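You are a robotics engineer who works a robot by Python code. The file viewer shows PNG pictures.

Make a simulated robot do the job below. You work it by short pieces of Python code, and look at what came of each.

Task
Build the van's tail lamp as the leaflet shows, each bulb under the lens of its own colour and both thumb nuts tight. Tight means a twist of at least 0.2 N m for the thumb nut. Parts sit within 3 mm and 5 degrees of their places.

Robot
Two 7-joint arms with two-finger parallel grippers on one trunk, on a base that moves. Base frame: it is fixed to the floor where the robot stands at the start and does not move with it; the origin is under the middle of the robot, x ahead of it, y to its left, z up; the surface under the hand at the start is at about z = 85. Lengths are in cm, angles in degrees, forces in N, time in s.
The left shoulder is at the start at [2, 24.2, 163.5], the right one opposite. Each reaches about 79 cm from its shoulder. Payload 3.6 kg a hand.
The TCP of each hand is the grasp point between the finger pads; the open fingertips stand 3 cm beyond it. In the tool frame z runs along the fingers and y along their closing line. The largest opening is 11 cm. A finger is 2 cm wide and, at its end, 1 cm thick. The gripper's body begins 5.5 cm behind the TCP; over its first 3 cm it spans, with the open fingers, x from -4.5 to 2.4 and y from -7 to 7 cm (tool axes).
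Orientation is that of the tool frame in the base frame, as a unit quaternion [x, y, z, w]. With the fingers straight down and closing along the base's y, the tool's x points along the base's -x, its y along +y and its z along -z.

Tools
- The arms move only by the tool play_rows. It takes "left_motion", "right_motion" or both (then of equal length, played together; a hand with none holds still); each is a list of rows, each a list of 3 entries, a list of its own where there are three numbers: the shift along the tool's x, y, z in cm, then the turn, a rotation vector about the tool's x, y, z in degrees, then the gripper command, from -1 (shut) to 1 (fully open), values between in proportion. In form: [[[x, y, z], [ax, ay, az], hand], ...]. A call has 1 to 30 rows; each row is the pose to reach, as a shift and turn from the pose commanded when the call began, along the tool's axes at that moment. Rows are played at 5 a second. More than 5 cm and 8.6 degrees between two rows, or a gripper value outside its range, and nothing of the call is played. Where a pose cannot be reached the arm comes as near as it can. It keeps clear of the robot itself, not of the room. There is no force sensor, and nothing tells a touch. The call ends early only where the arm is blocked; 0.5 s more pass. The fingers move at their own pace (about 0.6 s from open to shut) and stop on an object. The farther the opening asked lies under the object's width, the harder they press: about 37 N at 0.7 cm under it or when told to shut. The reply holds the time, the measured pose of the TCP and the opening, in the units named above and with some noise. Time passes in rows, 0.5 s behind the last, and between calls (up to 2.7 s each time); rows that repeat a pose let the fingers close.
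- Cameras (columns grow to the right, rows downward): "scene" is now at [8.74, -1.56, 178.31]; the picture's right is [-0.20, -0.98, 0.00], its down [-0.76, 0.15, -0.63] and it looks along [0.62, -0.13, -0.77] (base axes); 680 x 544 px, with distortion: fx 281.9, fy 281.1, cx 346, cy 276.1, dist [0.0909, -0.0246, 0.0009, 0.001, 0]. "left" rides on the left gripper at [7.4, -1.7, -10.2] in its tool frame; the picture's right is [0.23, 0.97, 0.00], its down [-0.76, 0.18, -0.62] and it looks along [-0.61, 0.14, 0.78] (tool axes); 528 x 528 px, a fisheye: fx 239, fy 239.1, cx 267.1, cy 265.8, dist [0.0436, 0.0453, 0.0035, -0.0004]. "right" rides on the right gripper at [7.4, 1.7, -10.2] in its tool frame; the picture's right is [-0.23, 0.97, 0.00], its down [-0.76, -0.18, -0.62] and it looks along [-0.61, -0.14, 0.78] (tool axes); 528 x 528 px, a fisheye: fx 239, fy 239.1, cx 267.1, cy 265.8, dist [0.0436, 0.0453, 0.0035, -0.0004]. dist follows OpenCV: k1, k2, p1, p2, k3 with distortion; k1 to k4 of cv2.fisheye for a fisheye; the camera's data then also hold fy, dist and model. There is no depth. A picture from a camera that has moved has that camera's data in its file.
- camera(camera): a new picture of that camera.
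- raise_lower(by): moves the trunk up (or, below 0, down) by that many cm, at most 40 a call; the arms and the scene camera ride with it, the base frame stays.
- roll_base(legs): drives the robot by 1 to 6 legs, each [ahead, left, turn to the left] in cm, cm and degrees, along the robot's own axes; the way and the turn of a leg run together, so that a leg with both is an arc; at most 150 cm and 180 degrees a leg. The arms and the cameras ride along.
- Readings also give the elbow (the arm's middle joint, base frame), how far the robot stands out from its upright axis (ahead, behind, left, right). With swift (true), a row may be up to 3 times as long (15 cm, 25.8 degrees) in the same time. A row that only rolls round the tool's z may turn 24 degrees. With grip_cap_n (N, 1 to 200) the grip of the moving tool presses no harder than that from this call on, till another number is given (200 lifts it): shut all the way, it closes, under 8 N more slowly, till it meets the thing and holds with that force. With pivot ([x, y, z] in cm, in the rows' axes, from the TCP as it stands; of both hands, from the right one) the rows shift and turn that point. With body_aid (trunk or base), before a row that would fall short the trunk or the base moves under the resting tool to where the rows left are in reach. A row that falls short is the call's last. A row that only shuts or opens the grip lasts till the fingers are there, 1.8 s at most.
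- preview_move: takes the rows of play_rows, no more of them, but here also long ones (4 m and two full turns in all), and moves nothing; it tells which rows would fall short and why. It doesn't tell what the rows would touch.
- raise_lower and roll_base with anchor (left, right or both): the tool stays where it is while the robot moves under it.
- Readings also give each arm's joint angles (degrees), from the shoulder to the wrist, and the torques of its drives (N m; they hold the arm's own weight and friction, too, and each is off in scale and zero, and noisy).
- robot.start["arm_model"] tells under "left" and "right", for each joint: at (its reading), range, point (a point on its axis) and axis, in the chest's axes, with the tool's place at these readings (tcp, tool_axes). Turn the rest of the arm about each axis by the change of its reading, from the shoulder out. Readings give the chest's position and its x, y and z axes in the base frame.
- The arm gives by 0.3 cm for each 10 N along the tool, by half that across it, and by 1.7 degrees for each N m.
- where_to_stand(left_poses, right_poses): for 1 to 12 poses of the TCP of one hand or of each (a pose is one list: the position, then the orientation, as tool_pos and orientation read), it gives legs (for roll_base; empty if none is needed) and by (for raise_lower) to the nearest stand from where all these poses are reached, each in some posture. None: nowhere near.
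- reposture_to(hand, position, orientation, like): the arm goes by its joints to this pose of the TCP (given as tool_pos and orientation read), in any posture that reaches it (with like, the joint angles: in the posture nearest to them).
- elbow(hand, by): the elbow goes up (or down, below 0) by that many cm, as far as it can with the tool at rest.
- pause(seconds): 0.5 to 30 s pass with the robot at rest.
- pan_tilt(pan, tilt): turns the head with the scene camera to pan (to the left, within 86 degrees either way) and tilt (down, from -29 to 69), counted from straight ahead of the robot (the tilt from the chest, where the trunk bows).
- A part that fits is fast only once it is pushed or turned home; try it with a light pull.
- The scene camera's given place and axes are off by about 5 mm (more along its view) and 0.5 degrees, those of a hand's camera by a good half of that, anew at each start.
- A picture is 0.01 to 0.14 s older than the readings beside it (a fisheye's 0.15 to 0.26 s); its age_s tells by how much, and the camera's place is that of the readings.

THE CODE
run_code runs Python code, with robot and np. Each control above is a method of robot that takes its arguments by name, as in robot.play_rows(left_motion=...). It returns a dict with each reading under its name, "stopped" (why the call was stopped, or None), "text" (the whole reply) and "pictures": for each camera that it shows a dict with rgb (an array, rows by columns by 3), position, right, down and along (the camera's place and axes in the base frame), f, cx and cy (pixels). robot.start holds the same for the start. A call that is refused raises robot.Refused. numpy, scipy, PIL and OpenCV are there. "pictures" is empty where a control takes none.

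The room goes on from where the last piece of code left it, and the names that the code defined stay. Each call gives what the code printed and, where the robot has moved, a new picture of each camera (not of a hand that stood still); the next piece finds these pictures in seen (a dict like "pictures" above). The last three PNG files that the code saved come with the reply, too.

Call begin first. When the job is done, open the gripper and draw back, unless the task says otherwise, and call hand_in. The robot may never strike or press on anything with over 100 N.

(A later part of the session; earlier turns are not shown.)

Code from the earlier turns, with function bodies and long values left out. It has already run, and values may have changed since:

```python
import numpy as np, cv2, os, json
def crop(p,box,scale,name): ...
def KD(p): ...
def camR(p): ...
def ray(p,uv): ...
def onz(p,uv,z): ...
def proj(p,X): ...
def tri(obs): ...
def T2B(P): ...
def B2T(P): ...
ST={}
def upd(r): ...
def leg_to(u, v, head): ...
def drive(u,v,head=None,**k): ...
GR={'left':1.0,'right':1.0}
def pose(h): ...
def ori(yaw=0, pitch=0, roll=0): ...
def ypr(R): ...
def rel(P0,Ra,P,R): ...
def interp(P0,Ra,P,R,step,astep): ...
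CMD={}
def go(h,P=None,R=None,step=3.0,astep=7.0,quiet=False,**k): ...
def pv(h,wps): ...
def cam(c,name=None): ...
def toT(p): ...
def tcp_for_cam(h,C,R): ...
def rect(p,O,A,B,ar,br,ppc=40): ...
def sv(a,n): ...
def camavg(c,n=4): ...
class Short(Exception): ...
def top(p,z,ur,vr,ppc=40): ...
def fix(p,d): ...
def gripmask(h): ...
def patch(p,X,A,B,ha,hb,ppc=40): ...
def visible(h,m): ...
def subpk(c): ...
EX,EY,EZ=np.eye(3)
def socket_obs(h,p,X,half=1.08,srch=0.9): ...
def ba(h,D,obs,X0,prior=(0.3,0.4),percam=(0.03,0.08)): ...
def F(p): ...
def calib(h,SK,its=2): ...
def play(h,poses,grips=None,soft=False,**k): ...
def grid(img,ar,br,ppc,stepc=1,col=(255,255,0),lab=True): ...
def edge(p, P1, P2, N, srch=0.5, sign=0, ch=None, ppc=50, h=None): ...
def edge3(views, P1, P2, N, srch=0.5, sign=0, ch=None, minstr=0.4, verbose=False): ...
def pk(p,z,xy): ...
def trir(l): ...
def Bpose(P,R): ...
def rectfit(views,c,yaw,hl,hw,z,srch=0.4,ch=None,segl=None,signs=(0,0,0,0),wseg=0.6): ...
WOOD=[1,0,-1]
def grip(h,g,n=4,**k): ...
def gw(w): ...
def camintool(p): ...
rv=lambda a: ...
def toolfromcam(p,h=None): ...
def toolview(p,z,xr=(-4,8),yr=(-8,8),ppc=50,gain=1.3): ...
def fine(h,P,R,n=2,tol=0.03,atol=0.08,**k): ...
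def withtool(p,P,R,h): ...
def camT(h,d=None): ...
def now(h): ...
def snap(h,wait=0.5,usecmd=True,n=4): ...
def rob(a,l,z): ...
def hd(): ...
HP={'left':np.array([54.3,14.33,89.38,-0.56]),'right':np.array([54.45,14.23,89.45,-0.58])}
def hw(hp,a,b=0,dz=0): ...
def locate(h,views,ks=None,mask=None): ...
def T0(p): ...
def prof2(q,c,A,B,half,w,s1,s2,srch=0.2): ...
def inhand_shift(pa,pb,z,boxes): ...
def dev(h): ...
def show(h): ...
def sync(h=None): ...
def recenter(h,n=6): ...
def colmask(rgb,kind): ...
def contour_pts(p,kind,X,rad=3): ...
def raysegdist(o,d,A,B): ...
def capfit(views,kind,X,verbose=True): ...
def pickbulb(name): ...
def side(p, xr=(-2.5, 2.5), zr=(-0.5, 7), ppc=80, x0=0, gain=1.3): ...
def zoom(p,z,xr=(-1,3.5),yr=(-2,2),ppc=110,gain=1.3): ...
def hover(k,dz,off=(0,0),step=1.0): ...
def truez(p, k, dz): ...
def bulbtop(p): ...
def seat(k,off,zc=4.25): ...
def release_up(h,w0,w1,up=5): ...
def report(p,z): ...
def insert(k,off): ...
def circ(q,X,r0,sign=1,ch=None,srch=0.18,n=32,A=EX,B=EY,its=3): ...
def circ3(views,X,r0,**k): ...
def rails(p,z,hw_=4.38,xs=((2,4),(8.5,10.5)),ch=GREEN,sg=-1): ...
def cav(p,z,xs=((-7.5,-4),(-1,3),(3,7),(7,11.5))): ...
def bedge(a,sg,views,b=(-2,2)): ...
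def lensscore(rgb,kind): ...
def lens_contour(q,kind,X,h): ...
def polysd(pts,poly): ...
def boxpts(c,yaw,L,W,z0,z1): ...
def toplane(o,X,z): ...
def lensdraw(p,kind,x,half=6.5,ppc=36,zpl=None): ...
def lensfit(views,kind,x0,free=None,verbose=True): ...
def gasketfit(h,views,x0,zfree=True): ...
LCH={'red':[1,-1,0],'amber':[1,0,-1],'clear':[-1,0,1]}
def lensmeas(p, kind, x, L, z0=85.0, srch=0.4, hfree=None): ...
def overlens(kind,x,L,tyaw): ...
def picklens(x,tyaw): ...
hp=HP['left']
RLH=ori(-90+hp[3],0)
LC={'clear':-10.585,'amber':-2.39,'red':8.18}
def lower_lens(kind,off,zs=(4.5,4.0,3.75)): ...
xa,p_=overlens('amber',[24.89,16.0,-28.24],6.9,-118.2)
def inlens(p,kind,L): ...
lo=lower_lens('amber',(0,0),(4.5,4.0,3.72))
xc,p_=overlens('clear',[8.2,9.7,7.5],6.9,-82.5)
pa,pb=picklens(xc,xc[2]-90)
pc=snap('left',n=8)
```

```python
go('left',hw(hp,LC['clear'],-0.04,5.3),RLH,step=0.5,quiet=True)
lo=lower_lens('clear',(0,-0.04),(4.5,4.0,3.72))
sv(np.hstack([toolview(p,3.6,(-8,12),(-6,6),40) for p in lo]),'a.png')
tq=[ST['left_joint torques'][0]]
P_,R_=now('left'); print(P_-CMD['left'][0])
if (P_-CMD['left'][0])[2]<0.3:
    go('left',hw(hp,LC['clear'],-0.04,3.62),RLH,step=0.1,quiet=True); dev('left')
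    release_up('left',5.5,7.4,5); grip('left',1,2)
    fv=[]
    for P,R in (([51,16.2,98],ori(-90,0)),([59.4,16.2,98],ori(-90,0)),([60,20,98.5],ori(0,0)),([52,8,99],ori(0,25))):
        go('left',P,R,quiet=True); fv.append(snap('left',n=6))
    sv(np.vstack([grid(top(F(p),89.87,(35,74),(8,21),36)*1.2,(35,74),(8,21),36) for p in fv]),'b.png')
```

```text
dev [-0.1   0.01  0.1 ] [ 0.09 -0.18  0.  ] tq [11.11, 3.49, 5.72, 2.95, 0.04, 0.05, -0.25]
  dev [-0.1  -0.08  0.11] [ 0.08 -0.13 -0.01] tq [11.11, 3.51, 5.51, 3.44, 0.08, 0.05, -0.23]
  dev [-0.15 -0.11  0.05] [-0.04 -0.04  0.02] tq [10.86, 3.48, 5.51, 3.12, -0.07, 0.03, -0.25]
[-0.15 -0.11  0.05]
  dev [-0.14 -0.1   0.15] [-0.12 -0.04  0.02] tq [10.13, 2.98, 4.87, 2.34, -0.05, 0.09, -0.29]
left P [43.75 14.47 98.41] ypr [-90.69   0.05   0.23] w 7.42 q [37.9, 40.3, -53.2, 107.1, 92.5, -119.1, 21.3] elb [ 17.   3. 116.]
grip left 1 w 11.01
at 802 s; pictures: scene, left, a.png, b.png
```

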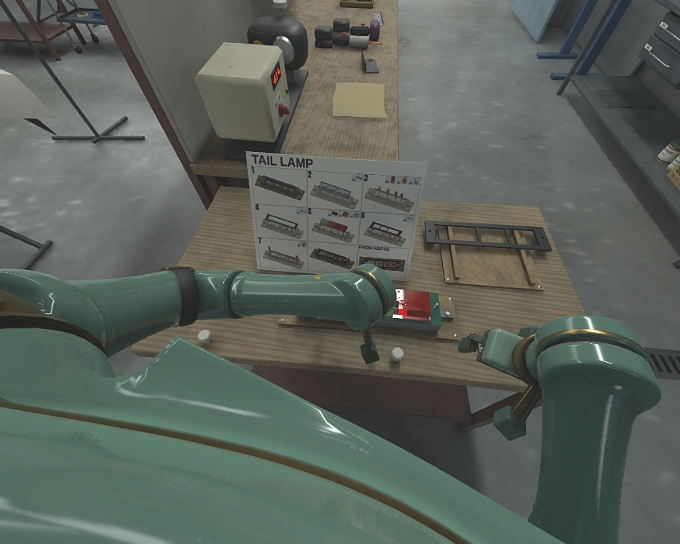

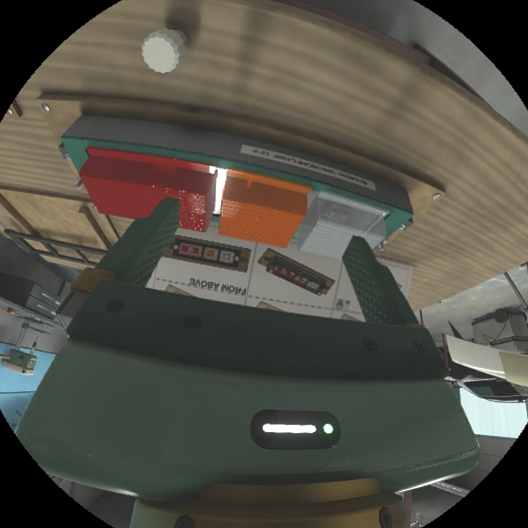

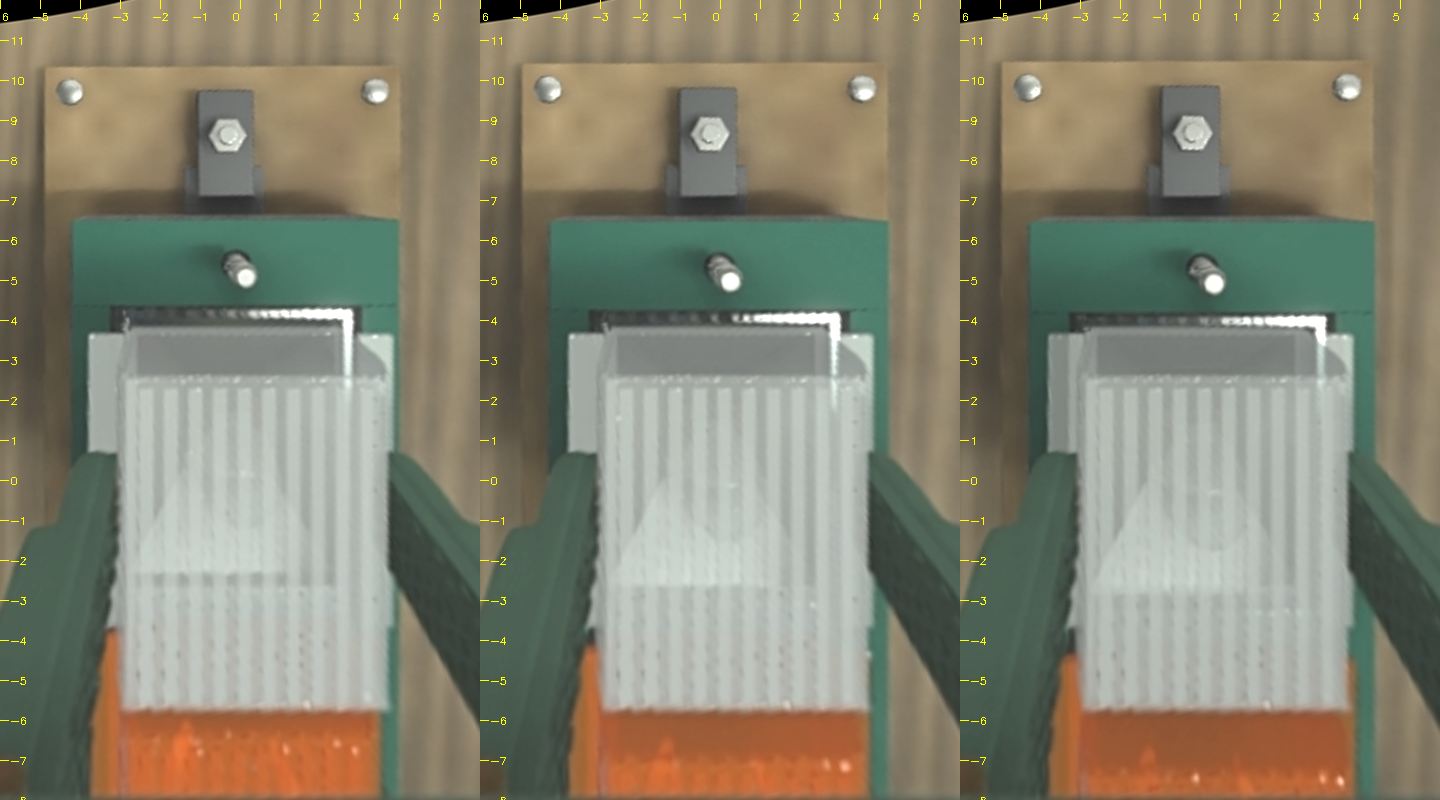

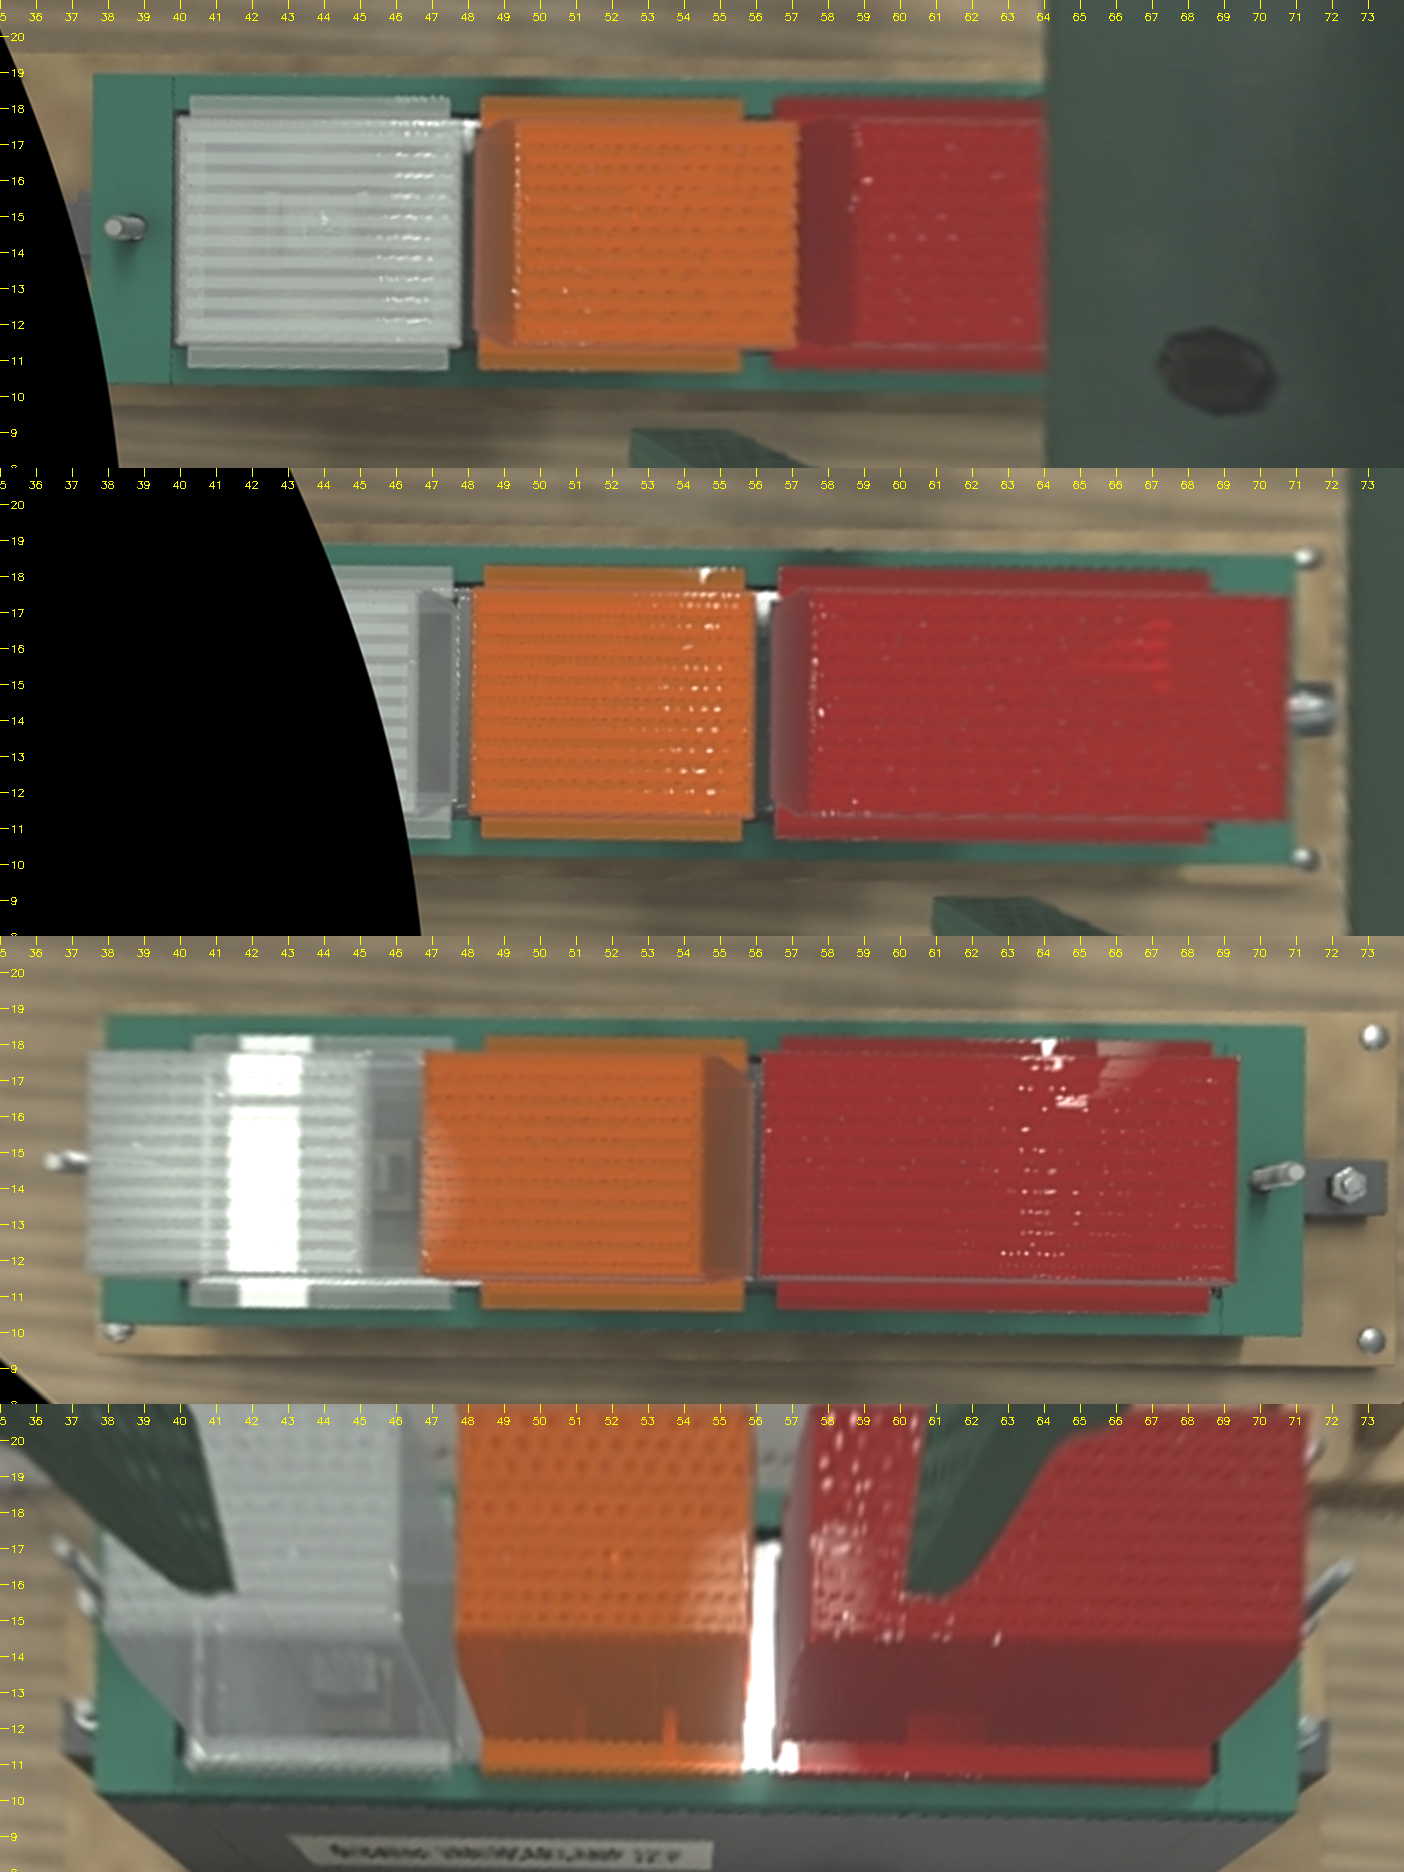

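```python
go('left',[48,12,106],ori(-20,25))
r=drive(72,-32,70); r=drive(72,-32,135); r=drive(72,-30.5,135); sync(); robot.pan_tilt(pan=-40,tilt=55); show('right'); show('left')
go('right',[58,12,100],ori(50,5))
r=upd(robot.elbow(hand='right',by=10)); sync('right'); show('right')
go('right',[64,15,98],ori(90,0)); recenter('right',8)
sv_=[]
for P,R in (([63,16,97],ori(90,0)),([66,19,97],ori(45,0)),([55,16,97],ori(90,0)),([46,14.3,97],ori(90,0)),([42,19,97],ori(0,0)),([52,19,97],ori(0,0))):
    go('right',P,R); sv_.append(snap('right',n=6))
gr=gasketfit('right',sv_,[54.32,14.4,89.62,-0.7])
sv(np.hstack([grid(top(F(p),91.7,(u-2,u+2),(12.3,16.3),90)*1.3,(u-2,u+2),(12.3,16.3),90) for u,p in ((38.7,sv_[4]),(70.2,sv_[0]),(70.2,sv_[1]))]),'a.png')
```

```text
left P [ 47.92  12.03 106.09] ypr [-20.22  25.13   0.11] w 11.01 q [40.4, 41.5, -59.0, 130.4, 73.8, -121.4, 110.0] elb [ 17.   3. 116.]
base [ 72.01 -31.87] 69.5 None
base [ 71.85 -31.73] 134.9 None
base [ 72.35 -30.9 ] 134.7 None
right P [ 58.66   3.64 104.91] ypr [44.3  19.97  0.06] w 10.98 q [5.1, 3.2, -24.6, 134.0, 66.0, -160.3, 93.2] elb [ 84.  -8. 105.]
left P [ 33.27 -14.84 105.96] ypr [44.86 25.07  0.04] w 11.01 q [40.4, 41.4, -59.0, 130.4, 73.8, -121.6, 110.2] elb [ 28. -47. 117.]
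right P [57.97 11.91 99.98] ypr [49.98  5.06 -0.1 ] w 10.98 q [16.6, 7.7, -14.2, 110.5, 81.9, -159.8, 83.1] elb [ 82.  -1. 106.]
right P [ 57.98  11.95 100.05] ypr [49.96  5.21  0.04] w 10.98 q [39.6, 39.5, -54.6, 110.6, 88.7, -118.0, 89.1] elb [ 88.  14. 116.]
right P [64.03 14.99 97.96] ypr [90.36 -0.   -0.04] w 10.98 q [35.2, 48.4, -51.8, 109.5, 91.6, -112.5, 38.9] elb [ 93.  14. 118.]
recenter right 10 [ 0.05  0.01 -0.05] [-0.12 -0.04  0.11]
right P [62.9  15.96 96.99] ypr [90.12 -0.06 -0.26] w 10.98 q [36.1, 46.1, -52.1, 104.9, 90.3, -111.4, 36.2] elb [ 92.  14. 117.]
right P [65.99 19.07 96.87] ypr [44.95 -0.19 -0.42] w 10.98 q [33.5, 51.1, -48.5, 103.7, 90.8, -107.6, 73.8] elb [ 95.  14. 118.]
right P [55.01 16.02 97.05] ypr [90.11  0.03  0.18] w 10.98 q [43.4, 32.2, -54.1, 91.0, 88.7, -115.4, 36.9] elb [ 84.  13. 116.]
right P [45.96 14.21 97.02] ypr [89.97 -0.12  0.02] w 10.98 q [51.1, 16.2, -56.5, 71.5, 84.4, -113.6, 34.1] elb [ 75.  11. 117.]
right P [42.04 19.1  96.92] ypr [-0.14 -0.33  0.2 ] w 10.98 q [58.1, 5.4, -49.5, 44.4, 75.4, -105.8, 105.7] elb [ 69.   8. 119.]
right P [51.98 18.92 96.89] ypr [ 0.04 -0.09  0.05] w 10.98 q [44.5, 24.2, -46.7, 78.3, 84.2, -117.7, 118.7] elb [ 80.  12. 115.]
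gasket right [54.29 14.37 89.66 -0.72] 68 0.049
at 834 s; pictures: scene, right, left, a.png
```

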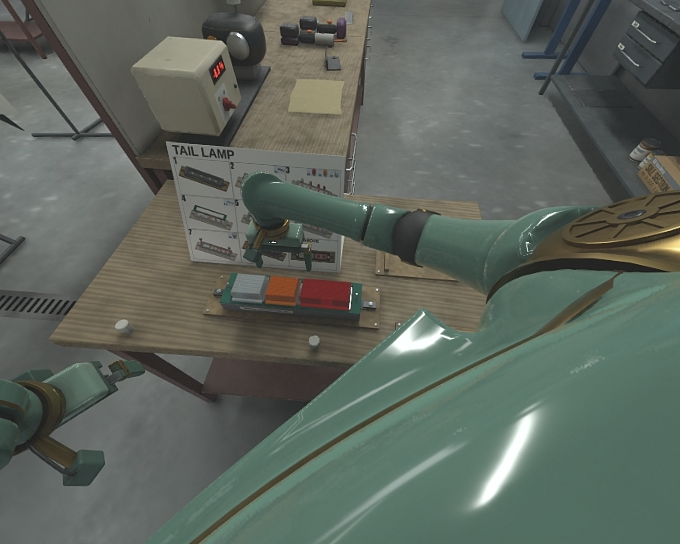

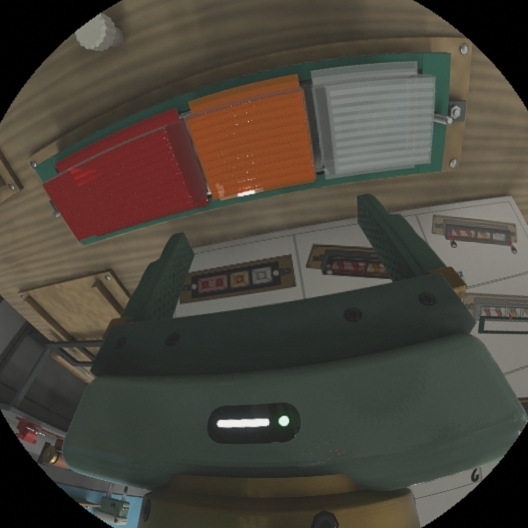

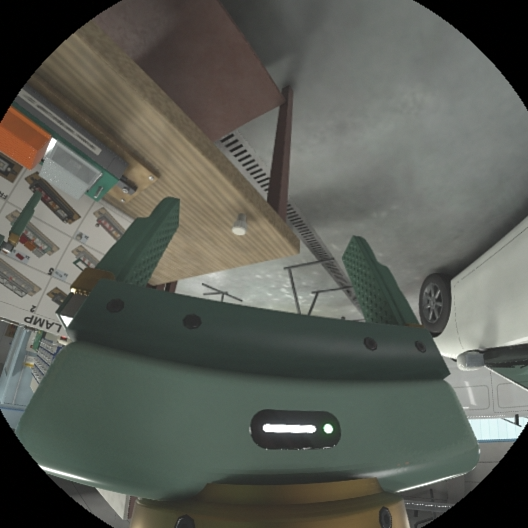

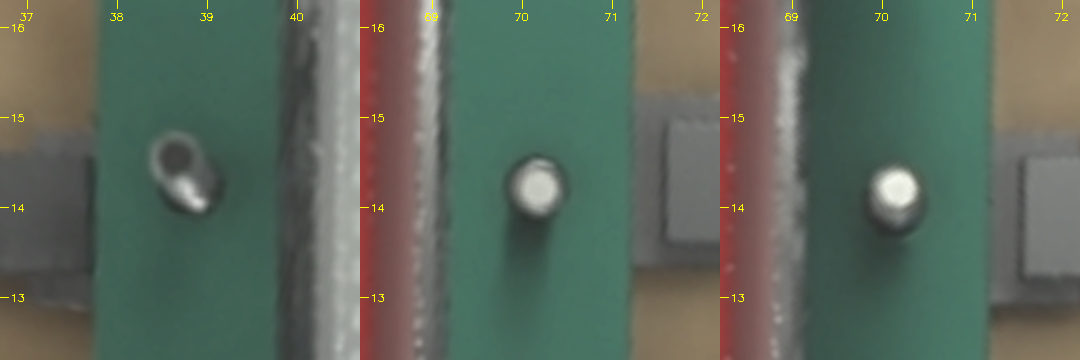

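```python
HP['right']=np.array([54.41,14.38,89.66,-0.66]); hp=HP['right']; RH=ori(90+hp[3],0)
go('right',[66,20,100],ori(20,0),quiet=True); go('right',[82,32,99],ori(0,0))
w=[([86,42,97],ori(-45,0)),([80,43.3,96],ori(-90,0)),([87.5,41.5,90],ori(-90,0)),([95,43,96],ori(-90,0)),([102,42,96],ori(-90,0))]
pv('right',w)
```

```text
right P [81.99 32.07 98.91] ypr [ 0.09 -0.05  0.04] w 10.98 q [17.6, 67.3, -25.8, 88.9, 97.8, -97.3, 82.7] elb [103.  13. 124.]
every row is in reach
at 837 s; pictures: scene, right
```

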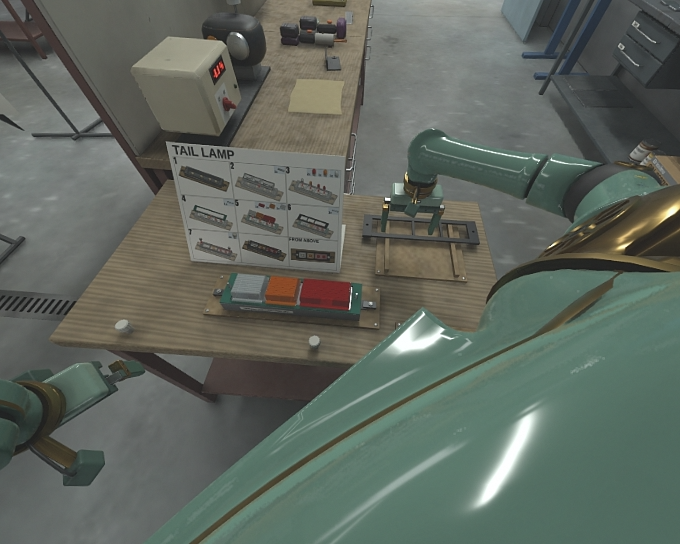

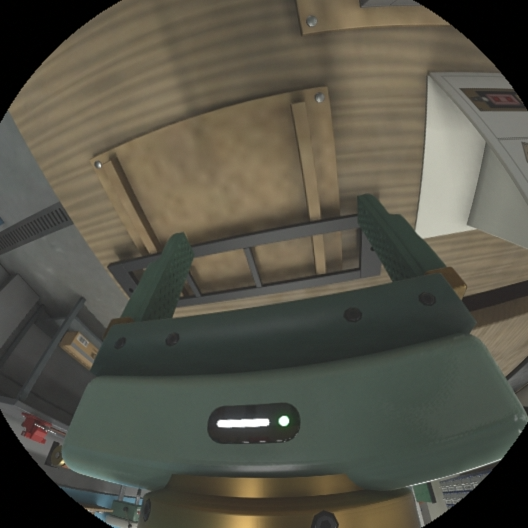

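```python
go('right',[86,41,97],ori(-45,0),quiet=True)
zv=[]
for P,R in (([81,40,96],ori(-90,0)),([87.5,41,96],ori(-90,0)),([95,41,96],ori(-90,0)),([104,39.5,96],ori(-90,0))):
    go('right',P,R); zv.append(snap('right',n=6))
ZB=87.74
b1=circ3(zv,[71.75,41.75,ZB],0.37,srch=0.25); b2=circ3(zv,[103.3,41.35,ZB],0.37,srch=0.25)
sv(np.vstack([grid(top(F(p),ZB,(68,108),(35,48),33)*1.5,(68,108),(35,48),33) for p in (zv[0],zv[2],zv[3])]),'b.png')
```

```text
right P [81.02 39.97 95.93] ypr [-90.29   0.11   0.36] w 10.98 q [37.0, 52.6, -30.2, 56.4, 89.7, -99.0, 154.3] elb [ 95.  15. 121.]
right P [87.59 41.11 95.96] ypr [-90.01  -0.01   0.45] w 10.98 q [32.3, 57.7, -26.8, 53.4, 92.4, -95.7, 145.0] elb [ 98.  15. 121.]
right P [95.17 41.02 95.86] ypr [-90.02   0.02   0.4 ] w 10.98 q [24.5, 63.5, -22.5, 50.3, 96.8, -91.2, 134.6] elb [101.  14. 123.]
right P [104.14  39.46  96.07] ypr [-90.09  -0.06   0.36] w 10.98 q [10.3, 70.3, -16.3, 47.2, 105.0, -85.0, 122.1] elb [105.  12. 125.]
    [71.89 41.68 87.74] 0.408 0.002 cam [ 73.72  41.39 106.1 ]
    [103.53  41.41  87.74] 0.352 0.016 cam [ 87.72  42.39 106.1 ]
    [103.38  41.37  87.74] 0.393 0.018 cam [ 96.72  40.89 106.1 ]
(array([103.29,  41.39,  88.01]), [0.35, 0.45])
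at 846 s; pictures: scene, right, b.png
```

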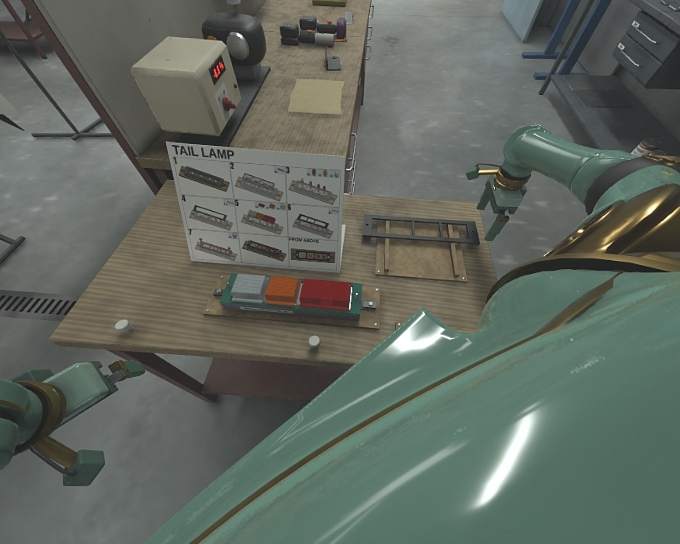

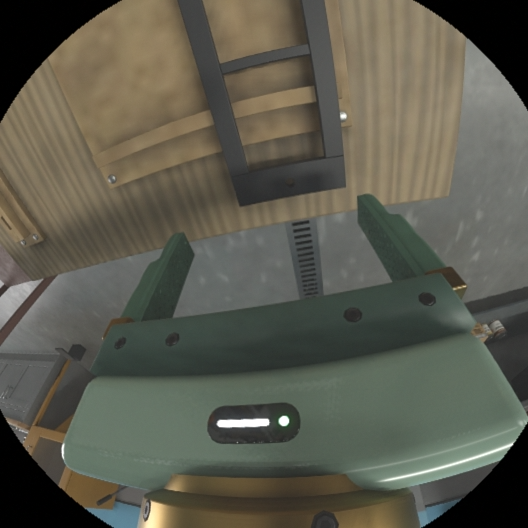

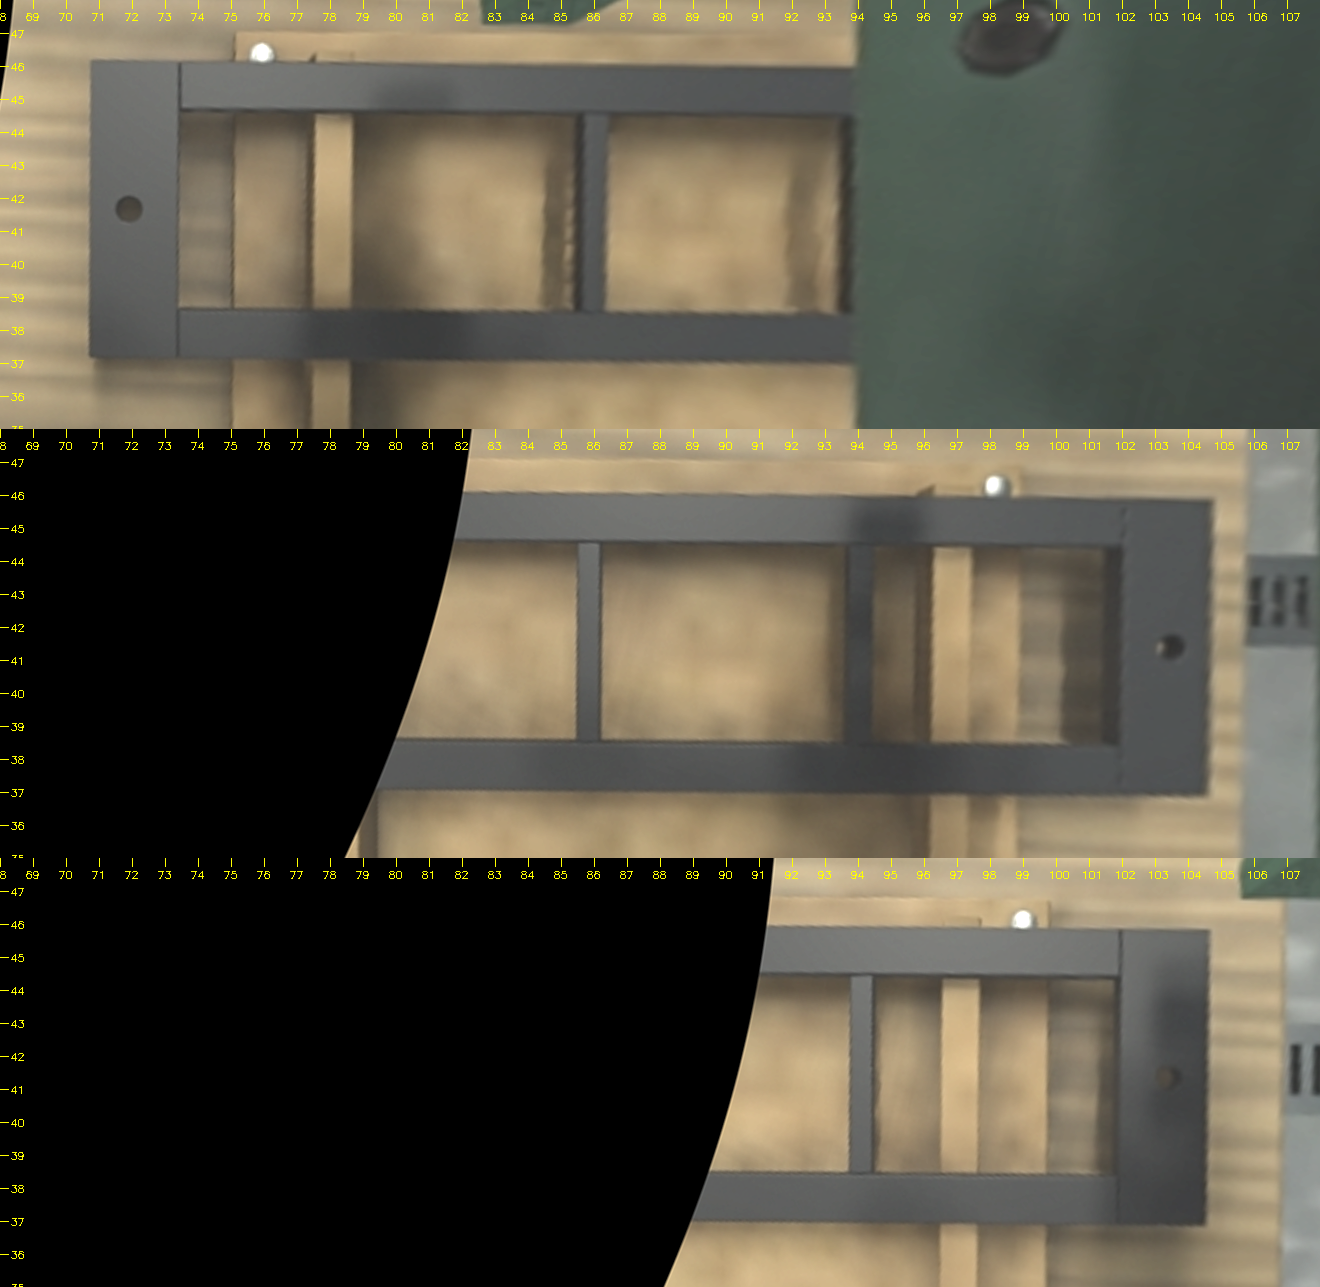

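```python
BC=np.array([87.6,41.53]); RBz=ori(-90-0.6,0); GR['right']=gw(10.2)
go('right',[BC[0],BC[1],94],RBz,quiet=True); go('right',[BC[0],BC[1],89.9],RBz,step=0.7)
def bez(p,z=2.15):
    q=F(T0(p)); o=rails(p,z,4.47,xs=((-6,-3),(2.5,4.5),(8.5,10.5)),ch=WOOD,sg=1)
    return o, round(1.33+edge(q,[1.33,-2.3,z],[1.33,2.3,z],EX,0.3,-1,WOOD)[0],3)
pg0=snap('right',n=8); print(bez(pg0))
grip('right',-1,7,grip_cap_n=25); dev('right'); pg1=snap('right',0,n=8); print(bez(pg1))
go('right',[BC[0],BC[1],91.5],RBz,step=0.4,quiet=True); go('right',[BC[0],BC[1],97],RBz,step=1.5); pg2=snap('right',n=8); print(bez(pg2))
sv(np.hstack([toolview(p,2.15,(-7,14),(-6.5,6.5),35) for p in (pg0,pg1,pg2)]),'a.png')
```

```text
right P [87.6  41.51 89.9 ] ypr [-90.55  -0.02   0.03] w 10.21 q [37.7, 48.8, -28.1, 34.4, 83.7, -84.9, 131.7] elb [ 93.  15. 119.]
([(0.043, 9.057), (0.042, 9.051), (0.049, 9.046)], np.float64(1.239))
grip right -1 w 8.93
  dev [-0.02 -0.02 -0.07] [-0.05 -0.09  0.11] tq [12.27, 10.45, 4.75, 3.51, 0.17, 0.08, 0.0]
([(-0.009, 9.014), (-0.017, 9.031), (-0.013, 9.03)], np.float64(1.241))
right P [87.63 41.4  97.01] ypr [-90.67   0.07   0.04] w 8.93 q [32.8, 58.0, -25.4, 53.9, 92.2, -97.6, 146.2] elb [ 98.  15. 122.]
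([(-0.011, 9.031), (-0.013, 9.027), (-0.013, 9.021)], np.float64(1.261))
at 855 s; pictures: scene, right, a.png
```

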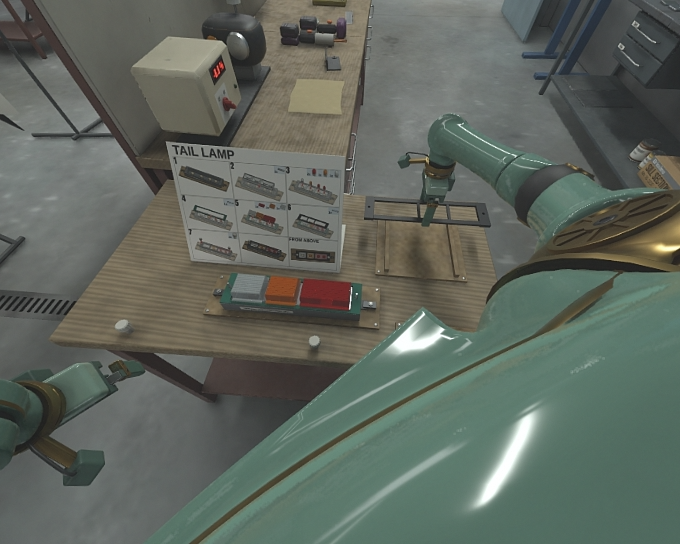

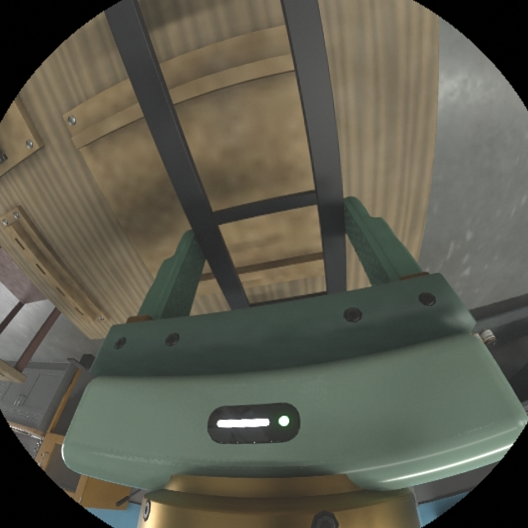

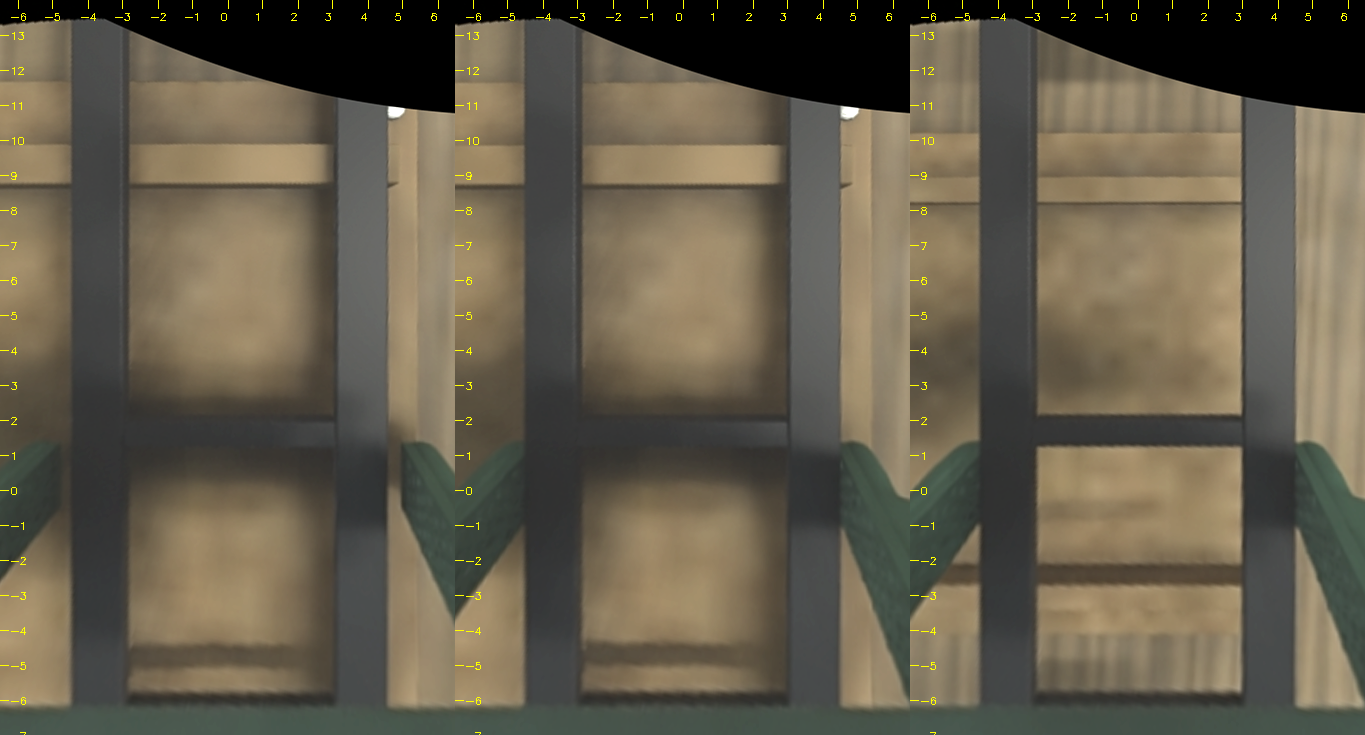

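```python
w=[([88,30,98.5],ori(-70,0)),([88,28,98.5],ori(0,0)),([88,26,98.5],ori(89,0)),([82,14.5,98.5],RH),(hw(hp,0.1,0,8.5),RH)]
r=pv('right',w); assert 'every row' in r['text']
for P,R in w: go('right',P,R,step=2,astep=5)
w=[([34,-6,102],ori(20,25)),([33,4,97],ori(-5,25))]
r=pv('left',w); assert 'every row' in r['text']
for P,R in w: go('left',P,R)
recenter('left')
go('right',hw(hp,0.1,0,5.75),RH,step=0.6)
pr=snap('right',n=8); pl=snap('left',0,n=8); print(bez(pr))
sv(toolview(pr,3.3,(-9,15),(-7,7),40),'b.png')
sv(np.hstack([grid(top(F(pl),z,(35,43),(8,20),60)*1.4,(35,43),(8,20),60) for z in (89.6,93.25)]),'a.png')
```

```text
every row is in reach
right P [87.84 30.02 98.47] ypr [-70.16   0.19   0.25] w 8.93 q [-1.4, 80.2, -20.1, 94.7, 100.2, -80.1, 146.2] elb [107.  12. 129.]
right P [87.95 28.03 98.48] ypr [-0.18 -0.08  0.26] w 8.93 q [-7.5, 84.8, -19.3, 99.8, 99.4, -74.0, 78.4] elb [108.  12. 131.]
right P [88.03 26.03 98.47] ypr [88.87 -0.26  0.04] w 8.93 q [-11.4, 89.8, -21.2, 104.6, 97.9, -66.6, -8.4] elb [108.  13. 134.]
right P [82.1  14.48 98.52] ypr [89.12  0.11 -0.26] w 8.93 q [-10.2, 82.9, -23.5, 127.5, 83.5, -79.2, 21.9] elb [108.  12. 130.]
right P [54.53 14.29 98.07] ypr [89.18  0.   -0.37] w 8.93 q [39.1, 28.3, -46.7, 93.9, 89.4, -125.3, 42.5] elb [ 83.  11. 114.]
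every row is in reach
left P [ 34.02  -5.98 101.95] ypr [20.07 24.95 -0.04] w 11.01 q [43.2, 31.3, -61.4, 111.1, 65.6, -99.2, 70.3] elb [ 29. -41. 115.]
left P [33.01  4.01 96.91] ypr [-4.71 24.66  0.36] w 11.01 q [50.0, 16.7, -63.4, 77.5, 70.2, -78.1, 23.4] elb [ 31. -33. 116.]
recenter left 9 [ 0.01  0.05 -0.07] [-0.18 -0.19  0.2 ]
right P [54.53 14.31 95.41] ypr [89.16  0.09  0.11] w 8.93 q [36.3, 26.4, -45.6, 90.6, 82.9, -121.0, 37.3] elb [ 83.  10. 112.]
([(-0.011, 9.025), (-0.016, 9.033), (-0.009, 9.035)], np.float64(1.251))
at 876 s; pictures: scene, right, left, b.png, a.png
```

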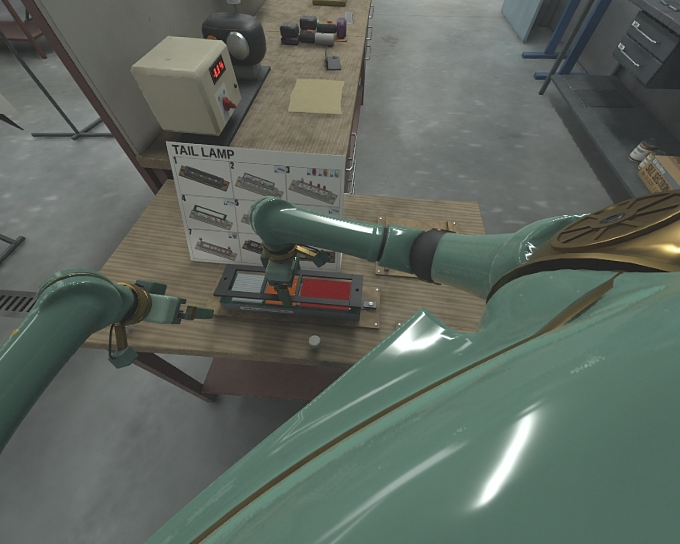

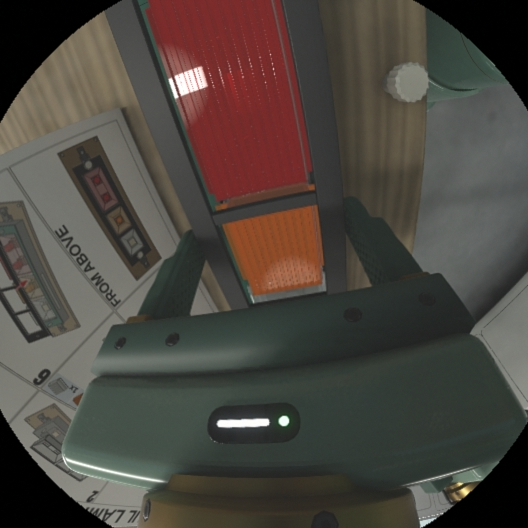

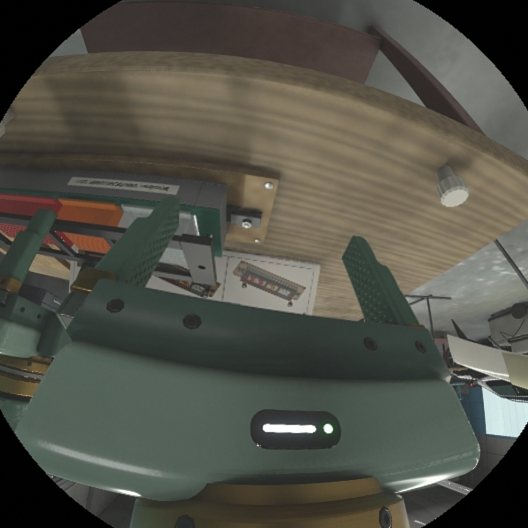

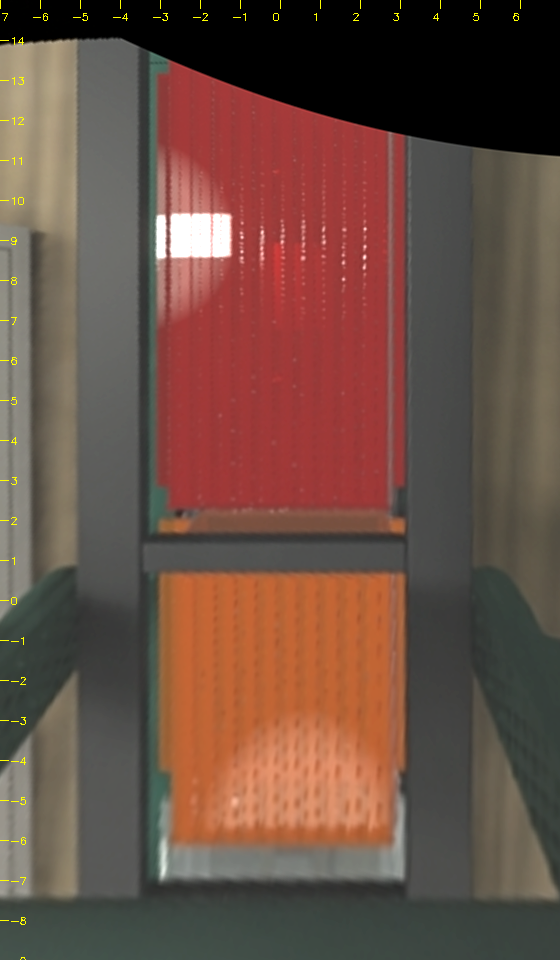

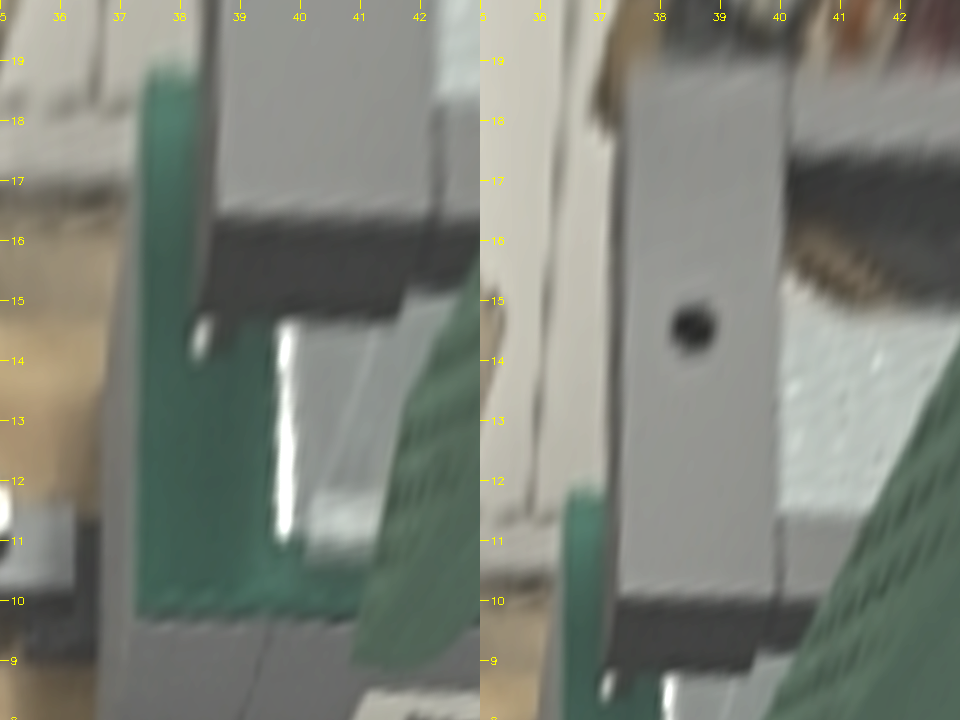

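```python
out=[]
for z in (4.8,4.2):
    go('right',hw(hp,0.09,-0.03,z),RH,step=0.15,quiet=True); dev('right'); p=snap('right',n=8); out.append(p); print(bez(p))
    if abs(bez(p)[1]-1.255)>0.06: break
pl=snap('left',0,n=8)
sv(np.hstack([toolview(p,2.15,(-8,14),(-6,6),40) for p in out]),'b.png')
sv(grid(rect(F(pl),[0,14.5,0],EX,EZ,(34,45),(86,95),80)*1.4,(34,45),(86,95),80),'a.png')
crop(camavg('scene',6),(200,255,390,335),6,'c.png')
```

```text
dev [-0.02 -0.03  0.02] [ 0.13  0.01 -0.16] tq [14.67, 0.81, 6.33, 4.98, 0.12, 0.14, -0.03]
([(-0.013, 9.028), (-0.013, 9.019), (-0.007, 9.04)], np.float64(1.246))
  dev [ 0.13 -0.08 -0.09] [ 0.04 -0.07 -0.09] tq [13.76, 0.56, 6.43, 4.83, 0.09, 0.12, -0.07]
([(-0.032, 9.012), (-0.006, 9.022), (-0.008, 9.043)], np.float64(1.247))
at 880 s; pictures: scene, right, b.png, a.png, c.png
```

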